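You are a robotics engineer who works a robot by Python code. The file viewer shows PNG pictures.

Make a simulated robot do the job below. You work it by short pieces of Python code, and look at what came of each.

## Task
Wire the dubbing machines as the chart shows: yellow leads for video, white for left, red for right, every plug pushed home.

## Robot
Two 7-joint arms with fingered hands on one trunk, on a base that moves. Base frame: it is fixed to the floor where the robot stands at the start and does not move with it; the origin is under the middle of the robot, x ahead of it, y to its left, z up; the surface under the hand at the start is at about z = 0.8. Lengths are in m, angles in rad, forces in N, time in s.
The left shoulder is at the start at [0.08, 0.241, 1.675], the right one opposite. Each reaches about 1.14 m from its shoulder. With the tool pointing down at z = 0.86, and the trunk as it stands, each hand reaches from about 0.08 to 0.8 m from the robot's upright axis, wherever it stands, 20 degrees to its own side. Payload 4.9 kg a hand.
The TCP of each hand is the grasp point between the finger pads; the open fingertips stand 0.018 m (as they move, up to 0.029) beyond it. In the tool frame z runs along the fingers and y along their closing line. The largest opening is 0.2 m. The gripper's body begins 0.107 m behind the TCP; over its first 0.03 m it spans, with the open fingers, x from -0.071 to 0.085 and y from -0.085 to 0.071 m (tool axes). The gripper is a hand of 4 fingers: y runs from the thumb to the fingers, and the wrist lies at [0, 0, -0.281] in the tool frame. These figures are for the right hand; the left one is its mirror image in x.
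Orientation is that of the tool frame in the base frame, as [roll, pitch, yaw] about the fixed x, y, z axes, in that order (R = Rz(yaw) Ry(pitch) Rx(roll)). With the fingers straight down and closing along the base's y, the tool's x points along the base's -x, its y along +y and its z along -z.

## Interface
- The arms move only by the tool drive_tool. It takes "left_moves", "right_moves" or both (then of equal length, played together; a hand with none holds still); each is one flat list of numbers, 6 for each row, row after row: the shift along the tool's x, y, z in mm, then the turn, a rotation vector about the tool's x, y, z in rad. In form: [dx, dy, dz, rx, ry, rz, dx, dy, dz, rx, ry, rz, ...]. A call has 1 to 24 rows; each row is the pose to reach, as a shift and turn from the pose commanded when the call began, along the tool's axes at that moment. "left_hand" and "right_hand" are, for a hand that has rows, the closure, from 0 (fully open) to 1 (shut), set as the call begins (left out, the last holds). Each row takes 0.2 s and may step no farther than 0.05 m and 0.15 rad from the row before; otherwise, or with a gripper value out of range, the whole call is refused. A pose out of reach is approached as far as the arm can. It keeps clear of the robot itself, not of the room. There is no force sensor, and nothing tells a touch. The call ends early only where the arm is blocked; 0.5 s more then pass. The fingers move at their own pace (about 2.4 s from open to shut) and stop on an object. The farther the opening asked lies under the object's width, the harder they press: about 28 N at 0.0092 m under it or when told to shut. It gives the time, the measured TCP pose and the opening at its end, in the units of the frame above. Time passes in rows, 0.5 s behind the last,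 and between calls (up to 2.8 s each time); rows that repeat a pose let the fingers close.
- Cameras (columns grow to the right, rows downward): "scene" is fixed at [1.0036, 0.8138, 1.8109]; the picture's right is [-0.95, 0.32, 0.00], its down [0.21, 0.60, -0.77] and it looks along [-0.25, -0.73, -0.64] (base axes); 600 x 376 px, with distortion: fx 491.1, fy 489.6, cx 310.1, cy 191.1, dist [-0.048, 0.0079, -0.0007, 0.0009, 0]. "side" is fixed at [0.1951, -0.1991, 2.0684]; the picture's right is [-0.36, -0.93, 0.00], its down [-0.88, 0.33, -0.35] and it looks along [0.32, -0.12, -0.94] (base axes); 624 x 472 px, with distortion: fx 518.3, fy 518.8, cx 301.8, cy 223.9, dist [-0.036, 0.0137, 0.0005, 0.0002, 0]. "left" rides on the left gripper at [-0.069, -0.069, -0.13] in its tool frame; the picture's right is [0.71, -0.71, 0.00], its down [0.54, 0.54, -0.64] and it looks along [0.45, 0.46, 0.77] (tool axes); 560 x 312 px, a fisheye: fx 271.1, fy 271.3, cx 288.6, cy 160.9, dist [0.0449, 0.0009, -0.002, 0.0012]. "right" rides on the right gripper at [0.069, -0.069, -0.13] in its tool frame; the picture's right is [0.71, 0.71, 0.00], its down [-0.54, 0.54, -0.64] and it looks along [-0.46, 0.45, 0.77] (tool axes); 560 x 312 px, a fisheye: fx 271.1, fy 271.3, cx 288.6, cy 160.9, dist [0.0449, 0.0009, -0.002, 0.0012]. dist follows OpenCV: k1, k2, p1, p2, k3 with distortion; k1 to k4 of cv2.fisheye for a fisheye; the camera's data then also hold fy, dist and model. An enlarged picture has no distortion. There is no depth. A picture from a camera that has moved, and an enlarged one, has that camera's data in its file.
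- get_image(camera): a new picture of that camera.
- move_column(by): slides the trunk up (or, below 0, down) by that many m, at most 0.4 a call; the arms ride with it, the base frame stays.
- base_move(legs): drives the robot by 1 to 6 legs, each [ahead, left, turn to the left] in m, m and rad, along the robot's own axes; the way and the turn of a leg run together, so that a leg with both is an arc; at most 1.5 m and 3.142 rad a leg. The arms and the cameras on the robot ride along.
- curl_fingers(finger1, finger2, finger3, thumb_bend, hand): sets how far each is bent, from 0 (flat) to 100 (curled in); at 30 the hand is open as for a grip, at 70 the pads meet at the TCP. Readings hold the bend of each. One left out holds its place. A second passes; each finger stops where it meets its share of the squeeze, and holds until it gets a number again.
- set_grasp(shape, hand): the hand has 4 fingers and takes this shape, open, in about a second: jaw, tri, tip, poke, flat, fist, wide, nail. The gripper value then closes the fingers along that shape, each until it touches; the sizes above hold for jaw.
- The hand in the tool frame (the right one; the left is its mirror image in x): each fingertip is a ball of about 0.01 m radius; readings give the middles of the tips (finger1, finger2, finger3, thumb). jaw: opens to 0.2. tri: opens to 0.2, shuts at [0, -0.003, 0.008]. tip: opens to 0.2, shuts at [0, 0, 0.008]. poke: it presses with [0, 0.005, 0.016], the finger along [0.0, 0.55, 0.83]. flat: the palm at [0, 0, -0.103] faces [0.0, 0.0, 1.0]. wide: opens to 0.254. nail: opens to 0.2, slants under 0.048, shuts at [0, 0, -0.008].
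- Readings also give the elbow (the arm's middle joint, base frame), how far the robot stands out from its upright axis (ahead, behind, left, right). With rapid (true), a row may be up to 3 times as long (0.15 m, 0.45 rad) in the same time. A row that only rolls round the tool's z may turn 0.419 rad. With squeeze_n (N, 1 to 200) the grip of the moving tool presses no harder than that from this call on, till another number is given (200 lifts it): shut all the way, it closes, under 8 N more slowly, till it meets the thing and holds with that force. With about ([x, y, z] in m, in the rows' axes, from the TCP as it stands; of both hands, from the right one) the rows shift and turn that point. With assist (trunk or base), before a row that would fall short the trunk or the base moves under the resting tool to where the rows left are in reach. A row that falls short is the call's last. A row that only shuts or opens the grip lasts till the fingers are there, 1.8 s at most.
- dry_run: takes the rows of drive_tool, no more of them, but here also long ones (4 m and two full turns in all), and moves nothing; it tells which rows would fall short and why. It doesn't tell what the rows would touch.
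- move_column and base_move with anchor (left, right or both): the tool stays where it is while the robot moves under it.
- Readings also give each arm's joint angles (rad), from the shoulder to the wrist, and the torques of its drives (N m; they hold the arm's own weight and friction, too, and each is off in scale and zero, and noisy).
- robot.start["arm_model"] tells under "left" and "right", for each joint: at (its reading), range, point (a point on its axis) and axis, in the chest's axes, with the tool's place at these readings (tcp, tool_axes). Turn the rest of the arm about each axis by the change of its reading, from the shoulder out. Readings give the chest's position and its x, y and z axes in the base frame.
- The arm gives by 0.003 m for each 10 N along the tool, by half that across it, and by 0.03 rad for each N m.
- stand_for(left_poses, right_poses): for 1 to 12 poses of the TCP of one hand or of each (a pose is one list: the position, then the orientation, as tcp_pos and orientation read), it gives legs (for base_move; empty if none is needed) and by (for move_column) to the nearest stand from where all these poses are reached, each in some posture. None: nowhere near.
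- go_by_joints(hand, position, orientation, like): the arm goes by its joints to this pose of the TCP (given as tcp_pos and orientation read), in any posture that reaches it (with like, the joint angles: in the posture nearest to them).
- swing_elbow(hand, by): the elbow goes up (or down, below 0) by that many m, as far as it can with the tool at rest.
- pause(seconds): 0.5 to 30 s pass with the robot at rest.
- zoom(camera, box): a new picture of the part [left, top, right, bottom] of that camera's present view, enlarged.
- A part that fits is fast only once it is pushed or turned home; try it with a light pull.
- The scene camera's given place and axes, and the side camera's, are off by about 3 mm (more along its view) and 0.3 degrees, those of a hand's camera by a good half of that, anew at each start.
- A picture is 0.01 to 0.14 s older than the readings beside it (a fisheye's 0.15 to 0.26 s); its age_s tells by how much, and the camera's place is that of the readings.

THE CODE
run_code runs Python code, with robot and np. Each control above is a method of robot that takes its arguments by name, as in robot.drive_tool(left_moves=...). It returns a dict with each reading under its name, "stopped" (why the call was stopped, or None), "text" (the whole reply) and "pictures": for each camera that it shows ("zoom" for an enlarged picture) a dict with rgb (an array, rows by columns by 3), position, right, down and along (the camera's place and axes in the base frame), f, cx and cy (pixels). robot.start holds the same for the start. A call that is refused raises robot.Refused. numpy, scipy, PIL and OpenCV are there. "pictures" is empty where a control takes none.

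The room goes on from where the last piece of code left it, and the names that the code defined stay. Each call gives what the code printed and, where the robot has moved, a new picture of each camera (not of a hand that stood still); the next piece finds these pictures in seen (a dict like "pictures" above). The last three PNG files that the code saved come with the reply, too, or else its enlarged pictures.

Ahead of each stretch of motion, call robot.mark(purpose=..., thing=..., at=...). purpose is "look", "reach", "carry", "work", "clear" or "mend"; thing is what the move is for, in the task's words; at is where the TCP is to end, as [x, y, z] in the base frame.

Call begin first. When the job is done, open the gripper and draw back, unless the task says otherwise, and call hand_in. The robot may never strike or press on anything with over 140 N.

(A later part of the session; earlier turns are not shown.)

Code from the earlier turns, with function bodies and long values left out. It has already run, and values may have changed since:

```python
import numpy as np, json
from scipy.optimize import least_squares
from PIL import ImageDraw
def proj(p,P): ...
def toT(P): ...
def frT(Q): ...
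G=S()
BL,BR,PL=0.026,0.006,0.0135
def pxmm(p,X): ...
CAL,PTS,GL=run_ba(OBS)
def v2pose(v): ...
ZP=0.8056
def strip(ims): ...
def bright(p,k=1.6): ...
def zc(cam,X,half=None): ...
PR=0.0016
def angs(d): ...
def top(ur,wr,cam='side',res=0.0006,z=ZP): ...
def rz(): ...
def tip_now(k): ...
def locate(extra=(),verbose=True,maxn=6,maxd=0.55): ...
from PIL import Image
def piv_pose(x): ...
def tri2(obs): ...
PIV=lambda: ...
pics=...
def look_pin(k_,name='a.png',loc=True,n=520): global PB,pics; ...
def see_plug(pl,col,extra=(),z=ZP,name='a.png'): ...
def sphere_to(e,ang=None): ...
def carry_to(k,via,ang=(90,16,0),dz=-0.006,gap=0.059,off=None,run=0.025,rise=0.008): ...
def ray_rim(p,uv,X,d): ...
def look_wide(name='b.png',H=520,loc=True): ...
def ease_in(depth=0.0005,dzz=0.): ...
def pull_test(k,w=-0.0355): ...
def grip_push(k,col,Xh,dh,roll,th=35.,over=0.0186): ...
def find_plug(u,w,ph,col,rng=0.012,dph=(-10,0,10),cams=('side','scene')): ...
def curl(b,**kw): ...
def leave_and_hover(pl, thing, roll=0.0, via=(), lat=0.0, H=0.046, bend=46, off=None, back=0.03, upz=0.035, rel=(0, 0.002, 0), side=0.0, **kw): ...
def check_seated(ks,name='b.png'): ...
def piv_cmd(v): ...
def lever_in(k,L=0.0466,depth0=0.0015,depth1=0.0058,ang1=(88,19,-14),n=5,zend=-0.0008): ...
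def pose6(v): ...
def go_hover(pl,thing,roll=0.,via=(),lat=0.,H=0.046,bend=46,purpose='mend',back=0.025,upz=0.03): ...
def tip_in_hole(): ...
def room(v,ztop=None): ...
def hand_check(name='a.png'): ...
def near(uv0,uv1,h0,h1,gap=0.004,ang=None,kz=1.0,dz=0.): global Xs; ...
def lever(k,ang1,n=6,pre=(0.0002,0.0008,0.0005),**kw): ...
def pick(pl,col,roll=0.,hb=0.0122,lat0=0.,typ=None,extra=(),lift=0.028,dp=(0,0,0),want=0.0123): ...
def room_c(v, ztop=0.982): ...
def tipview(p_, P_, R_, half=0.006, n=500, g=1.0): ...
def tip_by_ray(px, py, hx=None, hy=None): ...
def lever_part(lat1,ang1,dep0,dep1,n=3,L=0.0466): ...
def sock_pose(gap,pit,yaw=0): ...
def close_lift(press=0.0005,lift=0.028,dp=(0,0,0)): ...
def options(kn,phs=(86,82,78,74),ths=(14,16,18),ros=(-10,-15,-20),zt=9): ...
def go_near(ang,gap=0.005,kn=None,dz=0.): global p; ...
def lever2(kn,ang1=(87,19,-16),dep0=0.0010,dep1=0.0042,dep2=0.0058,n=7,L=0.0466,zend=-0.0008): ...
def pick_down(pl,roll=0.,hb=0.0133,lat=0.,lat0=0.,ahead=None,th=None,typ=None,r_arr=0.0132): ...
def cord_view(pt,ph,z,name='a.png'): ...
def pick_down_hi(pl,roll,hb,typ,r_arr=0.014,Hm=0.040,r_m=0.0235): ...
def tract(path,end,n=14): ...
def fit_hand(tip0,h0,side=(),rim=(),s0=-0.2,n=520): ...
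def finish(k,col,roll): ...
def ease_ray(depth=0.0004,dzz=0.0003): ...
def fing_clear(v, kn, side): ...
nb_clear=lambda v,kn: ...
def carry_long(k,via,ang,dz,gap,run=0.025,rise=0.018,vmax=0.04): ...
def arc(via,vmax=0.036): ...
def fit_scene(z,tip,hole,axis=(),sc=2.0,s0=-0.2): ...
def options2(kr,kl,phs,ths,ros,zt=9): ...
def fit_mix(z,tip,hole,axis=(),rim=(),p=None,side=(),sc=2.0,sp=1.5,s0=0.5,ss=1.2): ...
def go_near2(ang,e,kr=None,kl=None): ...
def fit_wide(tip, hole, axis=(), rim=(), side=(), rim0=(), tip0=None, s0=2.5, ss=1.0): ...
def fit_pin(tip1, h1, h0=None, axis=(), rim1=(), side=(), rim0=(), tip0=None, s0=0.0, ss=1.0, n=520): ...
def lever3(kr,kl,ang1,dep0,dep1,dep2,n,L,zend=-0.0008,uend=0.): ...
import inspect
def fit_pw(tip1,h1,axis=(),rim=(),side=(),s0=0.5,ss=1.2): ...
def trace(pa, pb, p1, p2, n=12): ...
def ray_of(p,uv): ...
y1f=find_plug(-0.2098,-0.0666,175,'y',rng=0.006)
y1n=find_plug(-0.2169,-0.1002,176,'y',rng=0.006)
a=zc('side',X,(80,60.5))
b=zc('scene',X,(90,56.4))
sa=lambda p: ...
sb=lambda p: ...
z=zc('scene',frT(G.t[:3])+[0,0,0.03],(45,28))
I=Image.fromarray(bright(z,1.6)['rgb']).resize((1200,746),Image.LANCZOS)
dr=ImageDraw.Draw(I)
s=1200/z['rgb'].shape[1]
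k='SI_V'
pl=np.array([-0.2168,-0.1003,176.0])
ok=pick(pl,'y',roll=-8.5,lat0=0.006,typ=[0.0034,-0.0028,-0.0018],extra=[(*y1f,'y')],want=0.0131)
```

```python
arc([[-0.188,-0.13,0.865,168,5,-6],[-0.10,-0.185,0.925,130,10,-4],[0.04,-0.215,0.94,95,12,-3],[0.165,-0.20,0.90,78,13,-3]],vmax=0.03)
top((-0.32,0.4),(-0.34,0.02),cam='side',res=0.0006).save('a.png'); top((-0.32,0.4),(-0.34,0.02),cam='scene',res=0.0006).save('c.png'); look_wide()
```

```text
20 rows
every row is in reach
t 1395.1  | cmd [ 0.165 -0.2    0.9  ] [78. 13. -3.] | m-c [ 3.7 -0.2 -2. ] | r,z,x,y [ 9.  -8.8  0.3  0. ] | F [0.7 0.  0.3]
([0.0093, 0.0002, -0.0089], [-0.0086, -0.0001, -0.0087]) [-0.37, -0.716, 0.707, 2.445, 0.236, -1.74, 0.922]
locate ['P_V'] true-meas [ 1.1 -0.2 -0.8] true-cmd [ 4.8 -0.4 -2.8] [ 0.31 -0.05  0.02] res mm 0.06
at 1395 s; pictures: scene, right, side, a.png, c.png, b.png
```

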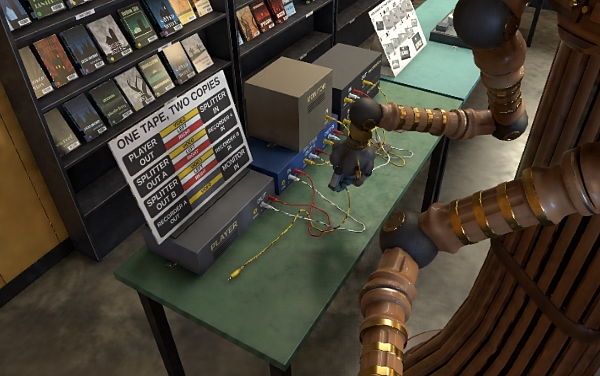

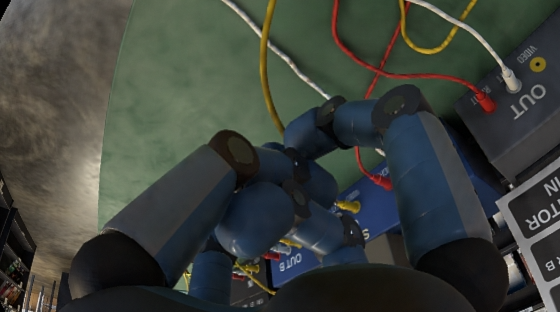

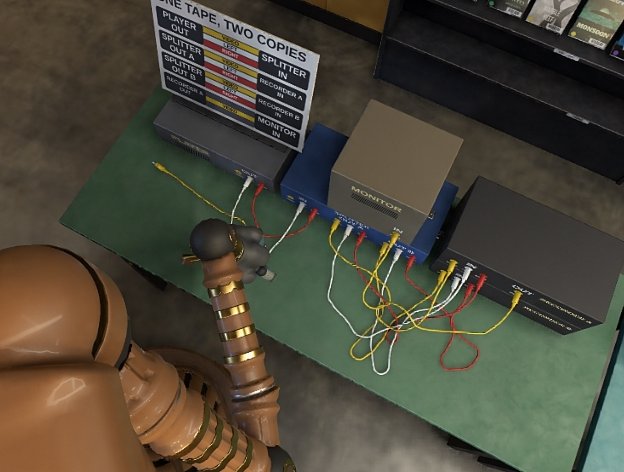

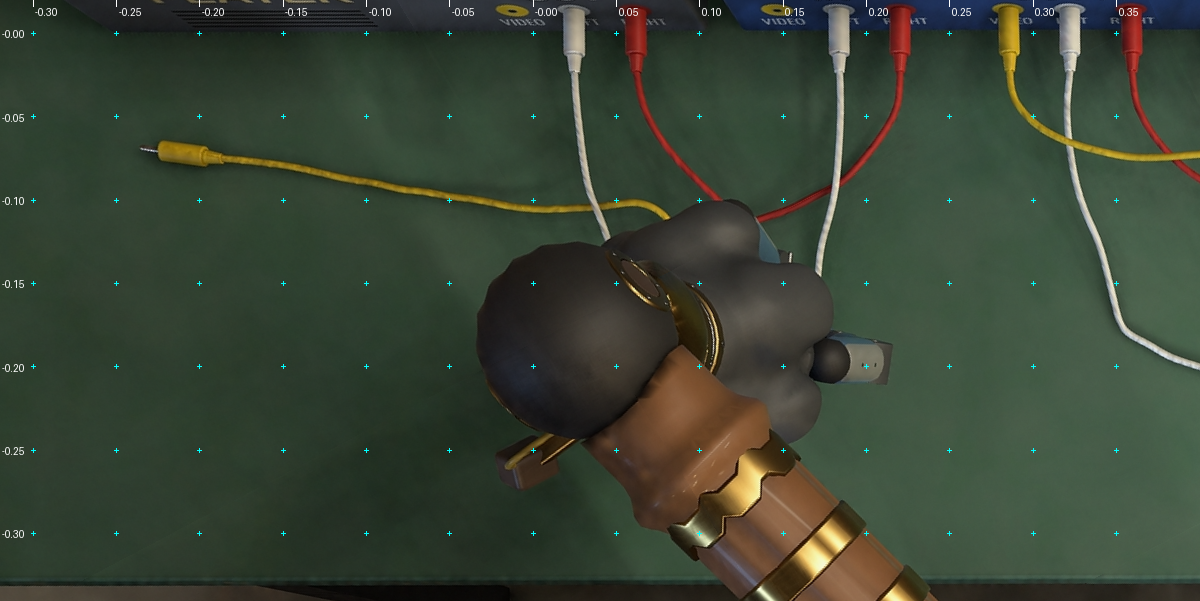

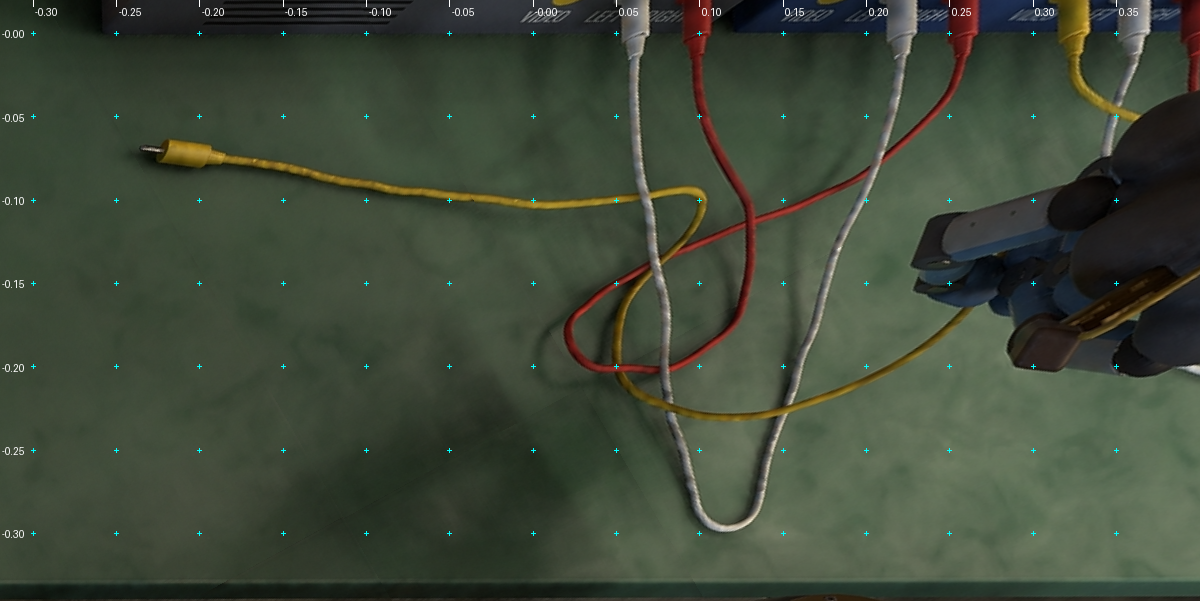

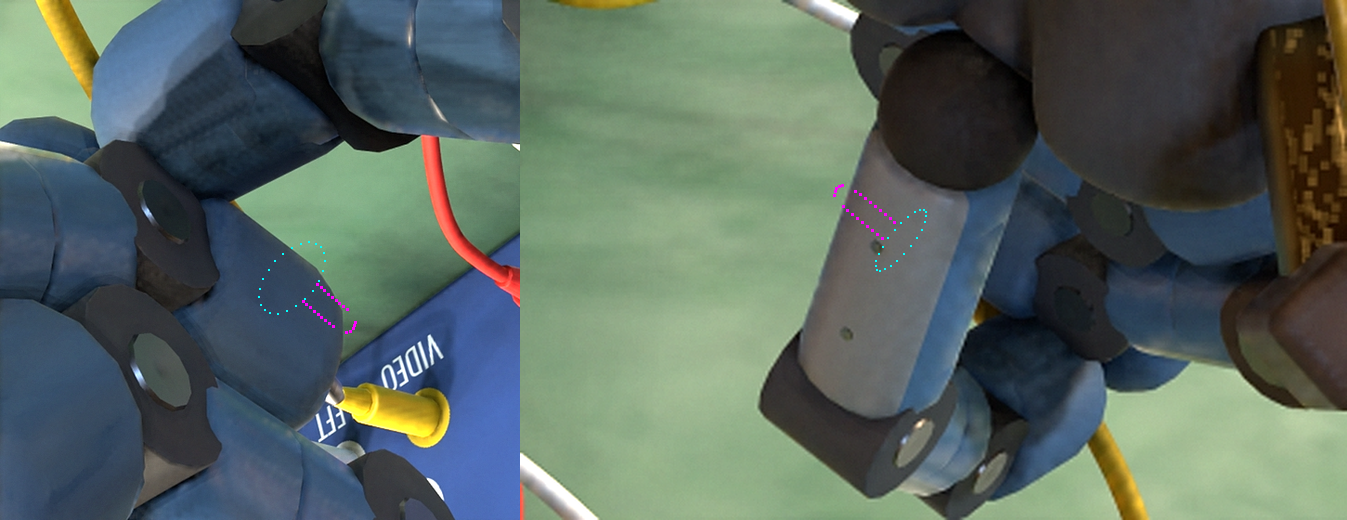

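```python
G.xm=rz()[2]; G.zp=rz()[1]+0.0075
carry_to(k,[[0.155,-0.13,0.865,82,11,-3]],ang=(84,10,-3),dz=-0.009,gap=0.069,run=0.018,rise=0.012)
look_wide(); look_pin(k,loc=False); tip_now(k); G.xm=rz()[2]; G.zp=rz()[1]+0.0075
```

```text
10 rows
every row is in reach
t 1397.6  | cmd [ 0.1498 -0.0636  0.8269] [84. 10. -3.] | m-c [ 2.7 -1.9 -0.9] | r,z,x,y [ 9.6 -8.9 -0.3 -0.4] | F [ 0.2 -0.4  0.1]
([0.0093, 0.0002, -0.0089], [-0.0099, -0.0009, -0.0089]) [-0.674, -0.464, 1.107, 2.03, 0.269, -1.677, 0.63]
locate ['SI_V'] true-meas [0.3 0.1 0.4] true-cmd [ 3.  -1.8 -0.4] [ 0.14  0.07 -0.09] res mm 0.04
tip-socket mm [  3.6 -22.1   2.3] [84.8 12.1]
at 1398 s; pictures: scene, right, side, b.png, a.png
```

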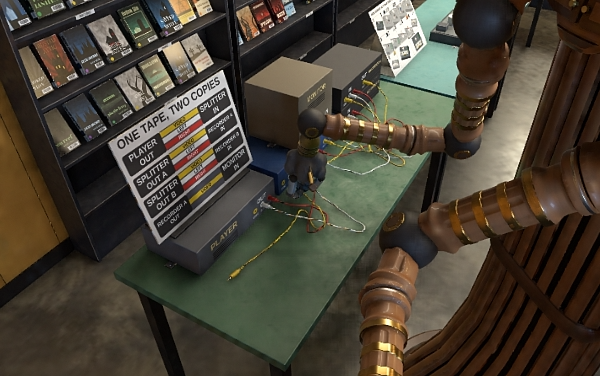

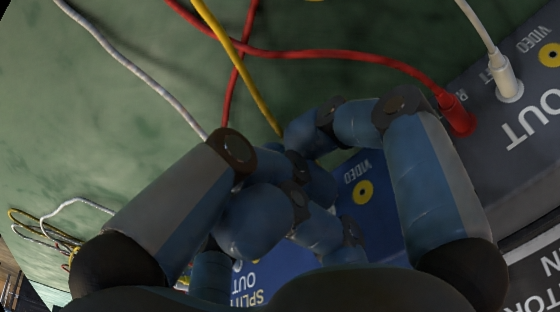

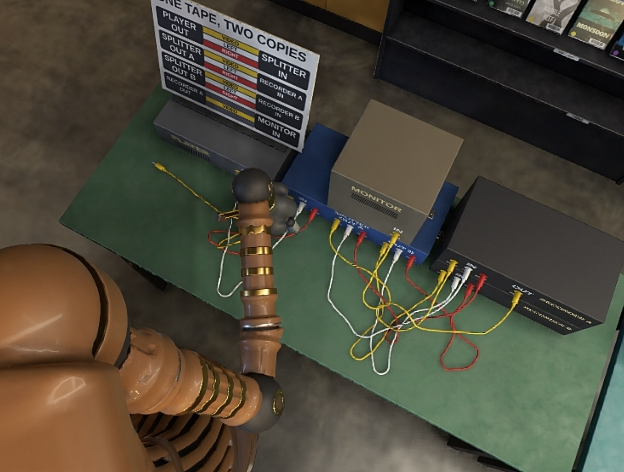

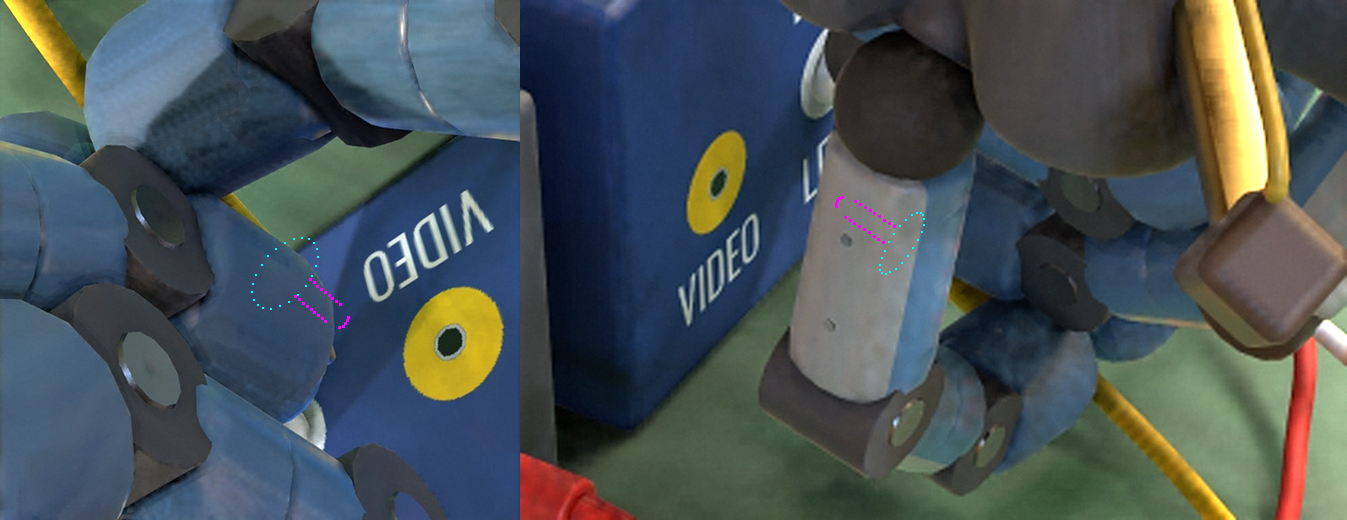

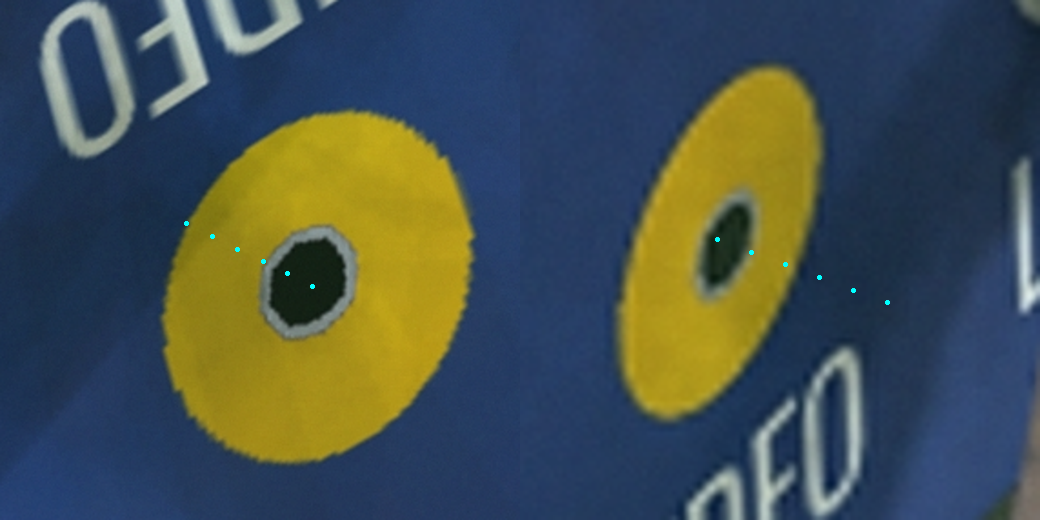

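```python
I=Image.open('b.png'); A=I.crop((290,315,370,395)).resize((640,640),Image.LANCZOS); B=I.crop((205,170,285,250)).resize((640,640),Image.LANCZOS)
strip([A,B]).save('c.png')
sd=zc('side',frT(PTS[k]+[0,-0.025,0.005]),(18,13.6)); Image.fromarray(bright(sd,1.7)['rgb']).resize((900,680),Image.LANCZOS).save('d.png')
```

```text
at 1398 s; pictures: c.png, d.png
```

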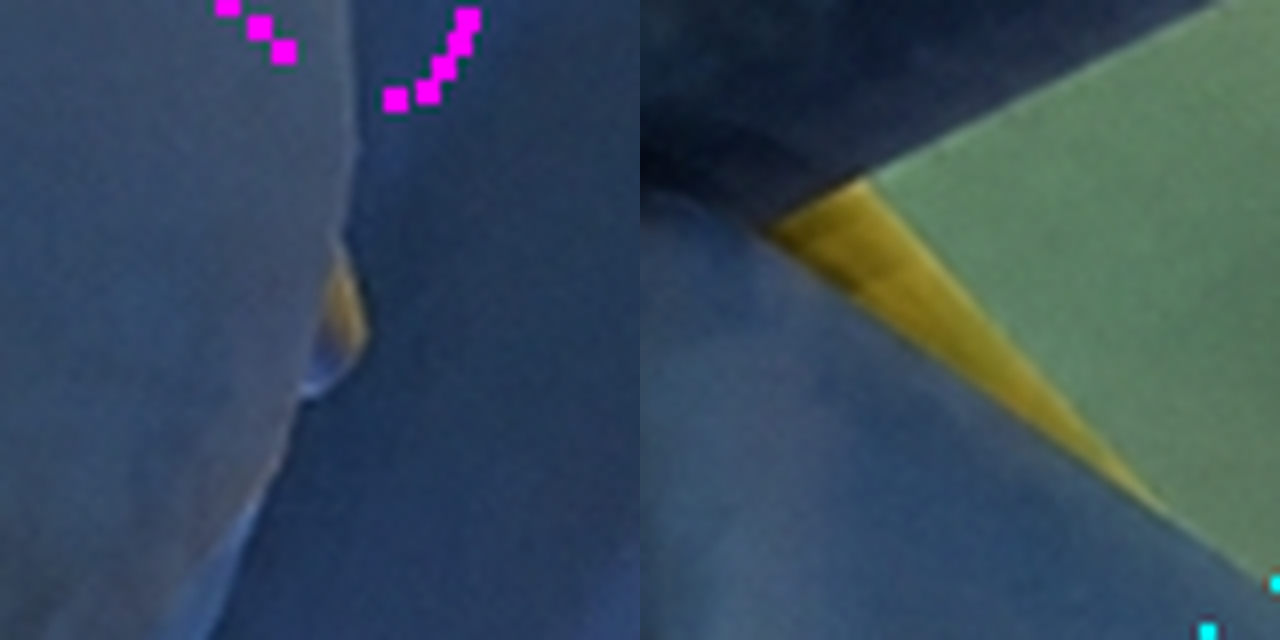

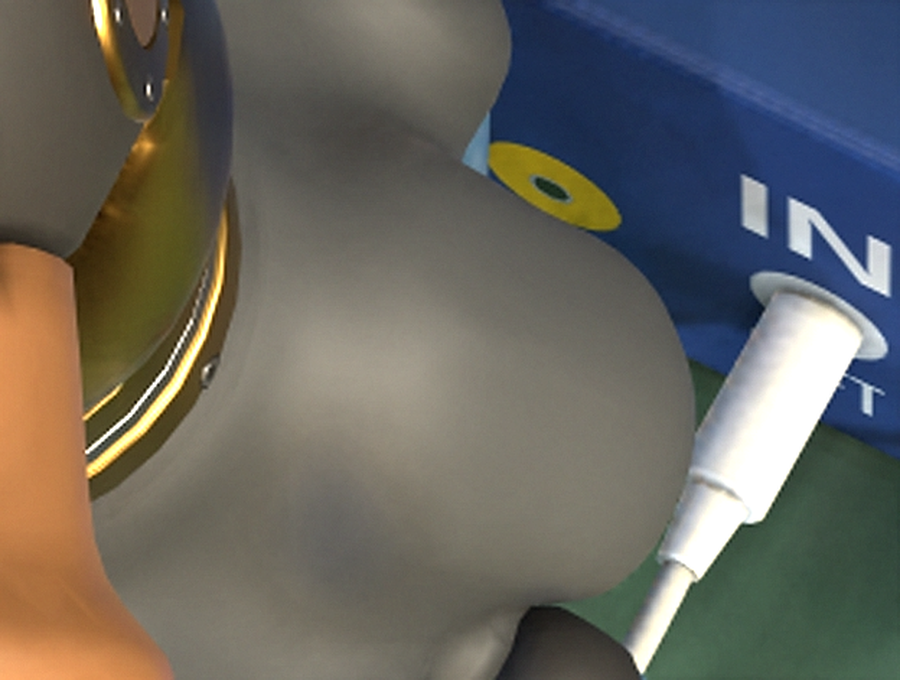

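```python
fit_wide(None,None,tip0=(325.4,354.8),side=[(233.8,192.3),(251.3,212.3),(270,233.1)],s0=1.5,ss=1.5)
options2('SI_L','P_R',(84,88,92),(8,12,16),(-3,-8),0.894)
look_wide(loc=False)
```

```text
fit [ 1.4  8.1 -3.9  0.5  0.4] res [ 0.2 -0.2  0.6  0.1 -0.1] sphere-socket [  6.7 -24.    6.9] world [81.1 18.3] pivot [  0.1 -68.9  -7.7]
84 8 -3 entry 18.6 [81.  16.3] R [26.7 16.8] L [32.6 28.2] room [ 2.2 29.1] 2.2
84 8 -8 entry 18.1 [82.5 16.5] R [27.5 18.2] L [28.4 23.2] room [ 1.7 25.4] 1.5
84 12 -3 entry 22.1 [81.1 20.3] R [26.3 16.1] L [31.4 26.2] room [ 6.4 25. ] 6.2
84 12 -8 entry 21.6 [83.  20.5] R [26.8 16.8] L [27.7 21.4] room [ 5.8 21.4] 5.6
84 16 -3 entry 25.7 [81.3 24.3] R [26.1 15.8] L [30.4 24.2] room [10.4 21. ] 10.3
84 16 -8 entry 25.2 [83.5 24.5] R [26.2 15.9] L [27.2 19.8] room [ 9.9 17.4] 9.7
88 8 -3 entry 17.1 [85.  16.3] R [23.9 13.7] L [37.  31.7] room [ 3.5 29.1] 2.7
88 8 -8 entry 16.9 [86.5 16.5] R [24.8 15.3] L [33.1 26.9] room [ 3.3 25.4] 2.4
88 12 -3 entry 20.9 [85.1 20.3] R [23.5 12.8] L [36.2 30.1] room [ 7.6 25. ] 6.7
88 12 -8 entry 20.7 [87.  20.5] R [23.9 13.7] L [32.7 25.6] room [ 7.5 21.4] 6.5
88 16 -3 entry 24.7 [85.3 24.3] R [23.3 12.5] L [35.5 28.7] room [11.7 21. ] 10.8
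88 16 -8 entry 24.6 [87.5 24.5] R [23.3 12.6] L [32.7 24.6] room [11.6 17.4] 10.6
92 8 -3 entry 16.4 [89.  16.3] R [21.2 11. ] L [41.7 35.7] room [ 4.1 29.1] 3.1
92 8 -8 entry 16.5 [90.5 16.5] R [22.1 12.5] L [38.  31.2] room [ 4.4 25.4] 3.2
92 12 -3 entry 20.3 [89.1 20.3] R [20.8  9.9] L [41.2 34.6] room [ 8.1 25. ] 7.2
92 12 -8 entry 20.5 [91.  20.5] R [21.2 10.8] L [38.  30.4] room [ 8.3 21.4] 7.3
92 16 -3 entry 24.3 [89.3 24.3] R [20.6  9.7] L [40.8 33.5] room [12.1 21. ] 11.2
92 16 -8 entry 24.5 [91.5 24.5] R [20.6  9.7] L [38.2 29.9] room [12.3 17.4] 11.4
at 1398 s; pictures: b.png
```

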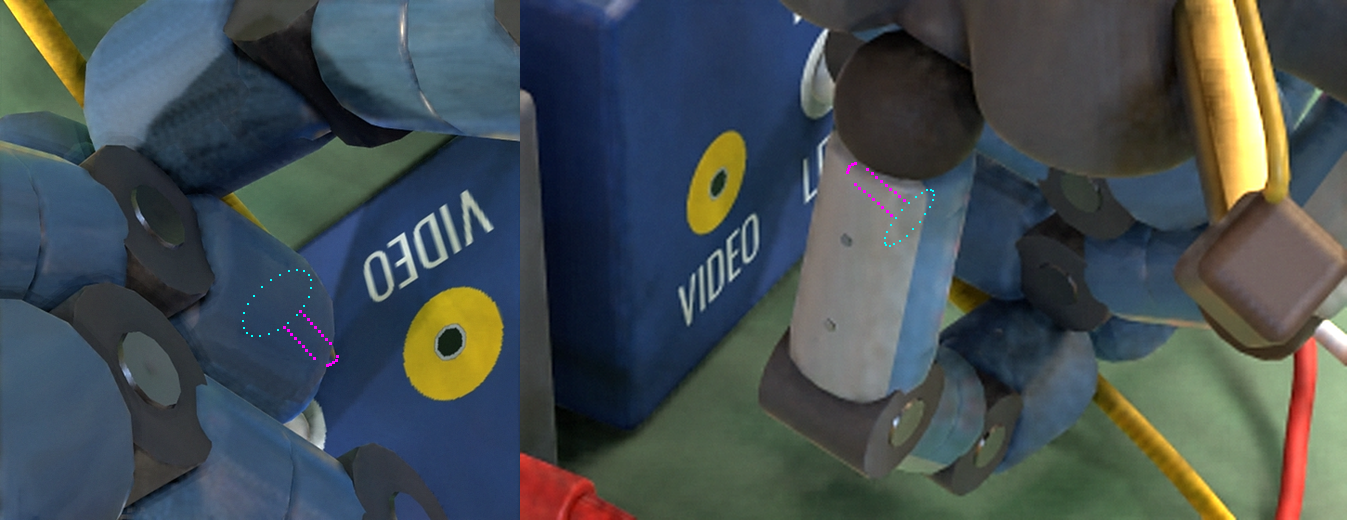

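```python
Cs=np.array(pics[1]['position'])
def seen_by_scene(v):
    P,R=v2pose(v+np.r_[G.off[:3],0,0,0]); Sp=P+R@(G.Xt+G.dt*(BL/2+PL-PR)); r=(Cs-Sp)/np.linalg.norm(Cs-Sp); s=np.linspace(0,1,30)[:,None]
    a=np.array([0.057,0,-0.1186]); b=np.array([0.064,0,-0.047]); c=np.array([0.037,0,-0.0182])
    T=P+np.vstack([a+(b-a)*s,b+(c-b)*s])@R.T-Sp; return round(np.linalg.norm(T-(T@r)[:,None]*r,axis=1).min()*1000,1)
print('now',seen_by_scene(G.c))
for ang in ((84,12,-3),(88,12,-3),(88,16,-3),(90,14,-6),(92,14,-6),(92,16,-10),(95,14,-6)):
    v=sphere_to([0,-0.006,0],ang); print(ang,seen_by_scene(v),fing_clear(v,'SI_L',-1),fing_clear(v,'P_R',1))
Image.new('RGB',(8,8)).save('c.png')
```

```text
now 5.7
(84, 12, -3) 7.1 [32.6 22. ] [35.8 28.9]
(88, 12, -3) 13.2 [29.9 19. ] [40.8 33.4]
(88, 16, -3) 18.8 [29.7 18.8] [40.4 32.4]
(90, 14, -6) 18.3 [28.5 17.6] [41.6 33.3]
(92, 14, -6) 21.4 [27.2 16.3] [44.3 35.9]
(92, 16, -10) 24.1 [27.1 16.2] [42.9 33.6]
(95, 14, -6) 25.9 [25.3 14.3] [48.3 39.9]
at 1398 s; pictures: c.png
```

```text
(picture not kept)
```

```python
go_near2((87.5,15,-6),[0,-0.0055,0],kr='SI_L',kl='P_R')
I=Image.open('b.png'); I.crop((290,315,400,425)).resize((770,770),Image.LANCZOS).save('d.png')
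```

```text
[(38.1, 47.0), (35.1, 44.2), (30.1, 39.8), (25.2, 35.3), (21.7, 32.2), (19.5, 30.2), (18.8, 29.6)] room [16.4 19.8]
t 1399.3  | cmd [ 0.1472 -0.0439  0.816 ] [87.5 15.  -6. ] | m-c [ 3.6 -0.7 -1.8] | r,z,x,y [ 9.8 -9.8 -0.4 -1. ] | F [0.3 3.  0.4]
([0.0094, 0.0001, -0.0103], [-0.0102, -0.002, -0.0093])
locate ['SI_V'] true-meas [ 0.5 -0.3  0.1] true-cmd [ 4.1 -1.  -1.7] [-0.15  0.39  0.04] res mm 0.04
tip-socket mm [ 1.4 -3.4 -0.4] [85.7 23.7]
at 1399 s; pictures: scene, right, side, b.png, a.png, d.png
```

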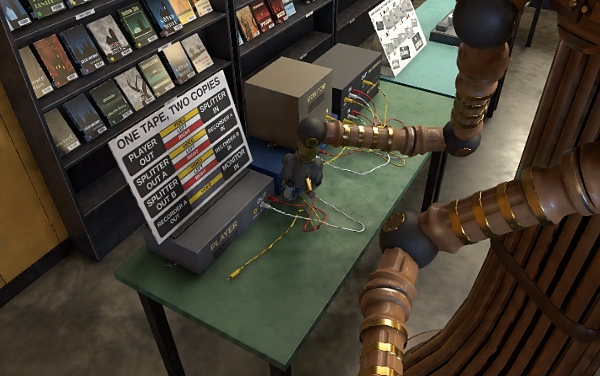

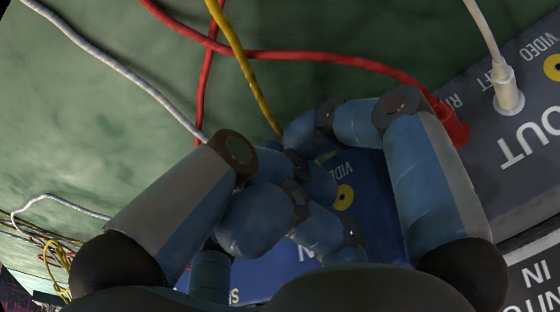

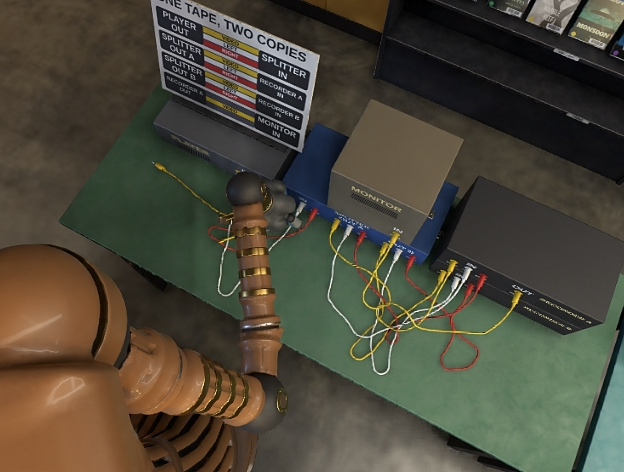

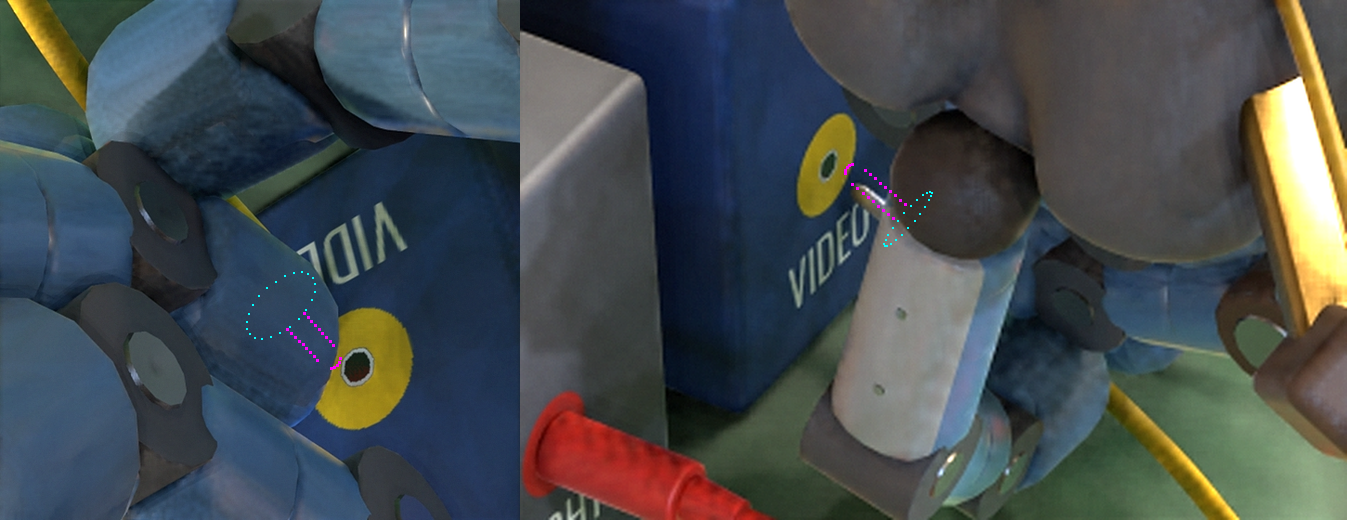

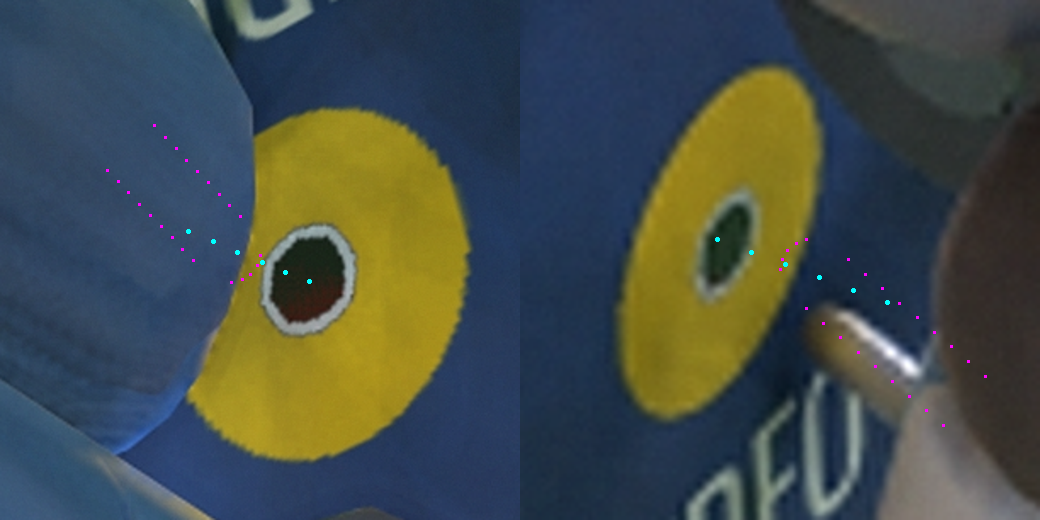

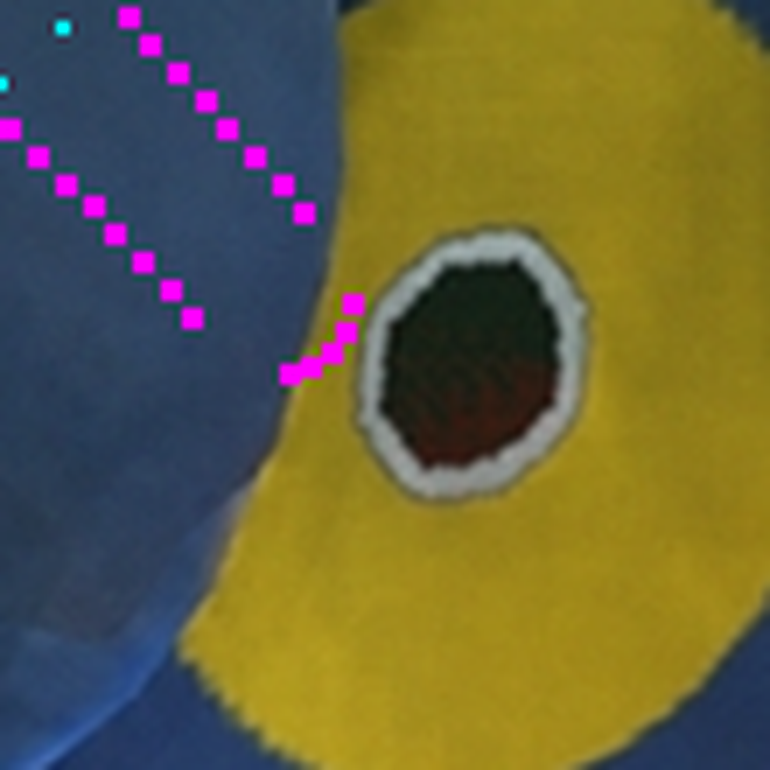

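```python
I=Image.open('b.png'); I.crop((205,170,285,250)).resize((640,640),Image.LANCZOS).save('c.png')
P_,R_=G.tP,G.tR
for n_,x_ in (('tip',(-0.0105,0,-0.0098)),('joint',(-0.037,0,-0.0182)),('knuckle',(-0.064,0,-0.047))):
    print(n_,np.round((toT(P_+R_@np.array(x_))-PTS['SI_L'])*1000,1), 'left vs P_R',np.round((toT(P_+R_@(np.array(x_)*[-1,1,1]))-PTS['P_R'])*1000,1))
sd=zc('side',frT(PTS['SI_L']+[0,-0.04,0.0]),(22,16.6)); Image.fromarray(bright(sd,1.7)['rgb']).resize((900,680),Image.LANCZOS).save('d.png')
```

```text
tip [-28.4 -51.3 -10.8] left vs P_R [ 69.9 -50.  -12.9]
joint [ -3.  -54.7   0.1] left vs P_R [ 42.6 -51.   -7.6]
knuckle [ 20.6 -63.5  30.5] left vs P_R [ 12.6 -57.2  17.2]
at 1399 s; pictures: c.png, d.png
```

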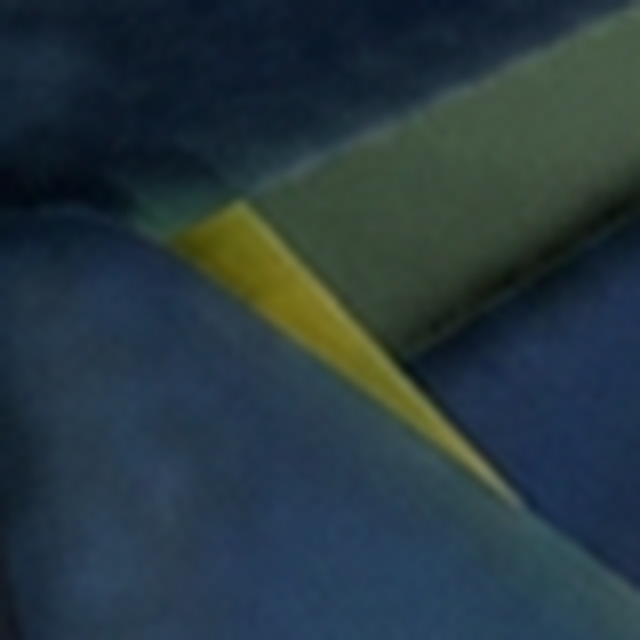

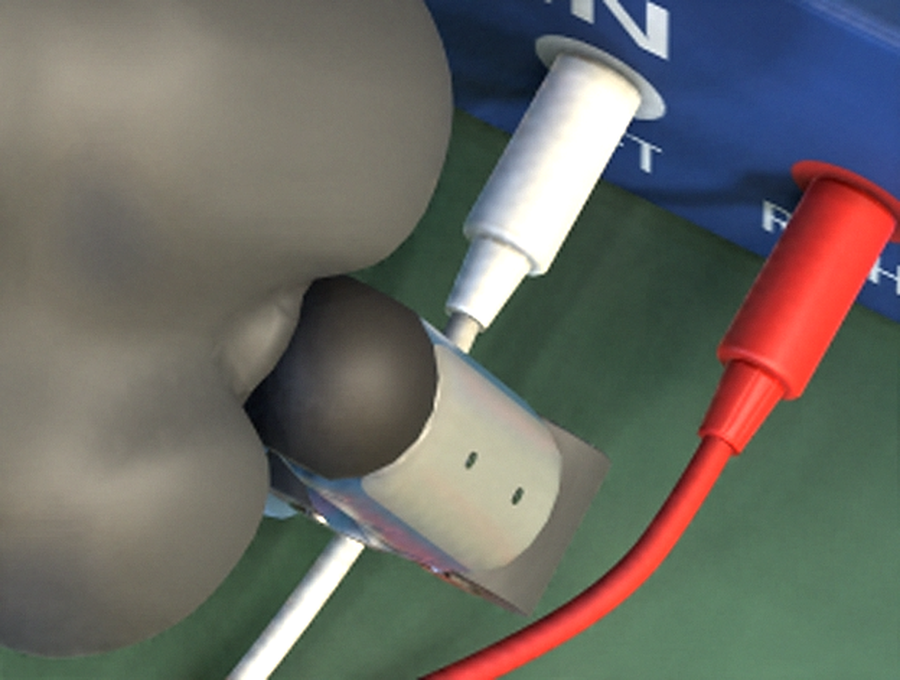

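```python
fit_pw((838,337),(727,243),axis=[(905,390)],side=[(236.1,195),(253,213.8),(270,232.8)],s0=0.0,ss=1.5)
def joints_vs(v):
    P,R=v2pose(v+np.r_[G.off[:3],0,0,0]); return np.round((toT(P+R@np.array([-0.037,0,-0.0182]))-PTS['SI_L'])*1000,1),np.round((toT(P+R@np.array([0.064,0,-0.047]))-PTS['P_R'])*1000,1)
for ang in ((87.5,15,-6),(86,10,-10),(86,9,-12),(84,10,-10),(88,10,-12),(90,10,-14)):
    v=sphere_to([0,0.0005,0],ang); P,R=v2pose(v+G.off); print(ang,angs(R@G.dt),*joints_vs(v),fing_clear(v,'SI_L',-1),fing_clear(v,'P_R',1),room(v),room_c(v,0.894),seen_by_scene(sphere_to([0,-0.003,0],ang)))
look_wide(loc=False)
```

```text
[ 1.1 -2.  -7.   0.1  0.1] 0.75 [ 0.1  0.1  0.3  0.6 -0.  -0.7] [ 5.2 -2.9 -8.5] [81.6 14. ]
[ 1.1 -2.  -7.   0.1  0.1] 0.75 [ 0.1  0.1  0.3  0.6 -0.  -0.7] [ 5.2 -2.9 -8.5] [81.6 14. ]
[ 1.1 -2.  -7.   0.1  0.1] 0.75 [ 0.1  0.1  0.3  0.6 -0.  -0.7] [ 5.2 -2.9 -8.5] [81.6 14. ]
(87.5, 15, -6) [81.6 14. ] [ -8.2 -51.1   8.6] [  7.4 -53.7  25.7] [27.7 18.4] [35.5 28.7] [12.8 27. ] 12.1 14.2
(86, 10, -10) [80.3  9.4] [-10.9 -51.   15. ] [  3.8 -48.4  25.3] [31.1 23.2] [31.3 25. ] [ 6.5 29. ] 6.2 1.9
(86, 9, -12) [80.4  8.7] [-11.6 -50.8  16.8] [  2.8 -47.7  23.6] [32.1 24.6] [29.7 23.3] [ 5.3 28.4] 4.9 1.3
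(84, 10, -10) [78.3  9.4] [-12.7 -51.9  15. ] [  2.1 -45.6  25.3] [32.5 24.6] [28.9 23.2] [ 5.5 29. ] 5.5 1.9
(88, 10, -12) [82.6  9.6] [ -9.7 -50.1  16. ] [  4.7 -51.1  22.7] [30.4 22.8] [32.2 25.1] [ 7.4 27.4] 6.6 4.1
(90, 10, -14) [85.   9.8] [ -8.5 -49.1  16.9] [  5.8 -53.8  20. ] [29.8 22.4] [33.5 25.6] [ 8.2 25.8] 7.2 6.5
at 1399 s; pictures: b.png
```

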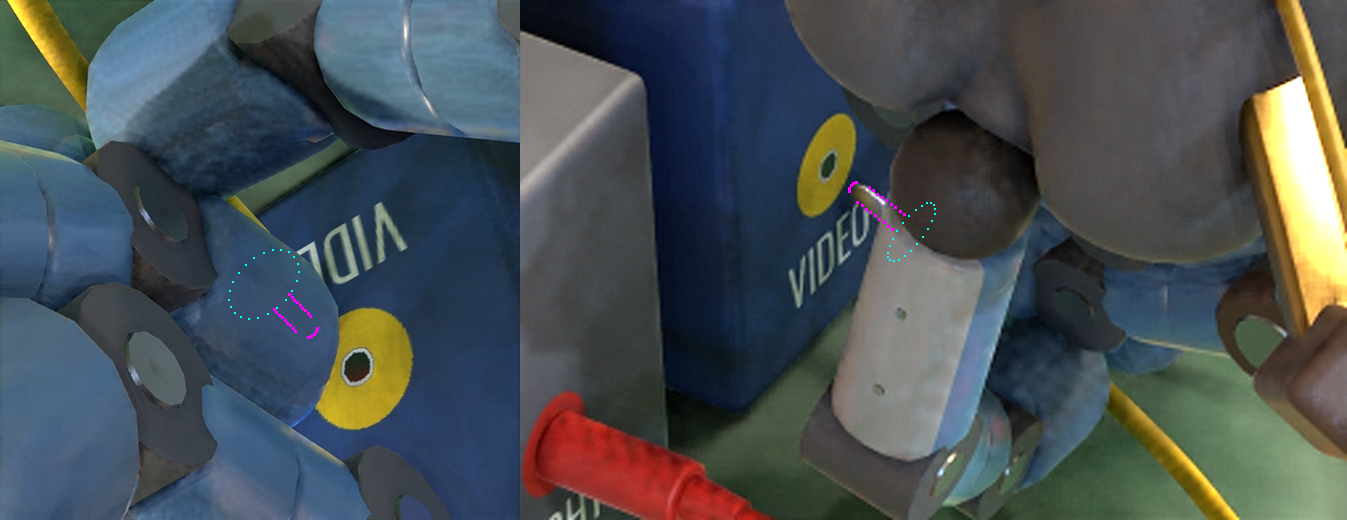

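```python
Xo,do=piv_pose(np.array([1.4,8.1,-3.9,0.5,0.4])); Spo=Xo+do*(BL/2+PL-PR); C=np.array([0.069,-0.069,-0.13])
f=lambda a:(np.array(a,float)-[520,0])/PB[1][1]+np.array(PB[1][0][:2])-0.5
uv=f((838,337))-(f((727,243))-proj(pics[1],frT(PTS[k]))[0])
for dl in (0,0.001,0.002,0.003):
    r=Spo-do*dl-C
    s_=least_squares(lambda t:(proj(pics[1],G.tP+G.tR@(C+r*t[0]))[0]-uv)/pxmm(pics[1],G.tP),[1.0]); Xt=C+r*s_.x[0]; d_=Xt-PIV()
    print(dl,'res',np.round(s_.fun,2),'sphere-socket',np.round((toT(G.tP+G.tR@Xt)-PTS[k])*1000,1),'L',round(np.linalg.norm(d_)*1000,1),'pitch',round(np.degrees(np.arcsin(-d_[2]/np.linalg.norm(d_))),1),'yaw',round(np.degrees(np.arctan2(d_[0],d_[1])),1))
print(0.0215+BL/2+PL-PR, PL, PR); Image.new('RGB',(8,8)).save('c.png')
```

```text
0 res [ 0.98 -2.25] sphere-socket [-1.  -8.3  0.9] L 45.3 pitch 12.0 yaw -1.2
0.001 res [ 0.86 -2.  ] sphere-socket [ 0.1 -7.5 -0.4] L 45.5 pitch 9.8 yaw -2.2
0.002 res [ 0.75 -1.74] sphere-socket [ 1.1 -6.6 -1.8] L 45.7 pitch 7.6 yaw -3.3
0.003 res [ 0.62 -1.47] sphere-socket [ 2.1 -5.8 -3.3] L 46.0 pitch 5.4 yaw -4.3
0.0464 0.0135 0.0016
at 1399 s; pictures: c.png
```

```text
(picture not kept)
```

```python
G.x=np.array([0.5,3.0,-5.2,0.1,0.1]); G.Xt,G.dt=piv_pose(G.x); tip_now(k)
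for ang in ((89,15,-9),(90,15,-10)):
    v=sphere_to([0,-0.0055,0],ang); print(ang,np.round((v-G.c)[:3]*1000,1),*joints_vs(v),seen_by_scene(v))
go_near2((89.5,15,-10),[0,-0.0055,0],kr='SI_L',kl='P_R')
I=Image.open('b.png'); strip([I.crop((290,315,370,395)).resize((640,640),Image.LANCZOS),I.crop((205,170,305,270)).resize((640,640),Image.LANCZOS)]).save('c.png')
```

```text
tip-socket mm [ 3.3 -2.9 -4.3] [83.9 18.8]
(89, 15, -9) [-1.1 -1.3  4.7] [ -5.1 -54.8   6.7] [  9.8 -60.1  18.3] 16.5
(90, 15, -10) [-0.  -1.3  4.7] [ -4.4 -54.3   7.2] [ 10.5 -61.4  17.1] 17.9
[(17.8, 29.1), (18.1, 29.4), (18.8, 29.9), (19.4, 30.2), (19.6, 30.3)] room [17.9 20.4]
t 1401.2  | cmd [ 0.1468 -0.0452  0.8207] [ 89.5  15.  -10. ] | m-c [ 2.5 -1.5  0.3] | r,z,x,y [ 9.4 -8.4  0.7 -0.6] | F [0.5 0.1 0.4]
([0.01, 0.0006, -0.0092], [-0.0087, -0.0019, -0.0077])
locate ['SI_V'] true-meas [ 0.5 -0.6 -0.5] true-cmd [ 3.  -2.1 -0.3] [-0.26  0.21 -0.02] res mm 0.06
tip-socket mm [-0.9 -5.   1.8] [87.1 18.8]
at 1401 s; pictures: scene, right, side, b.png, a.png, c.png
```

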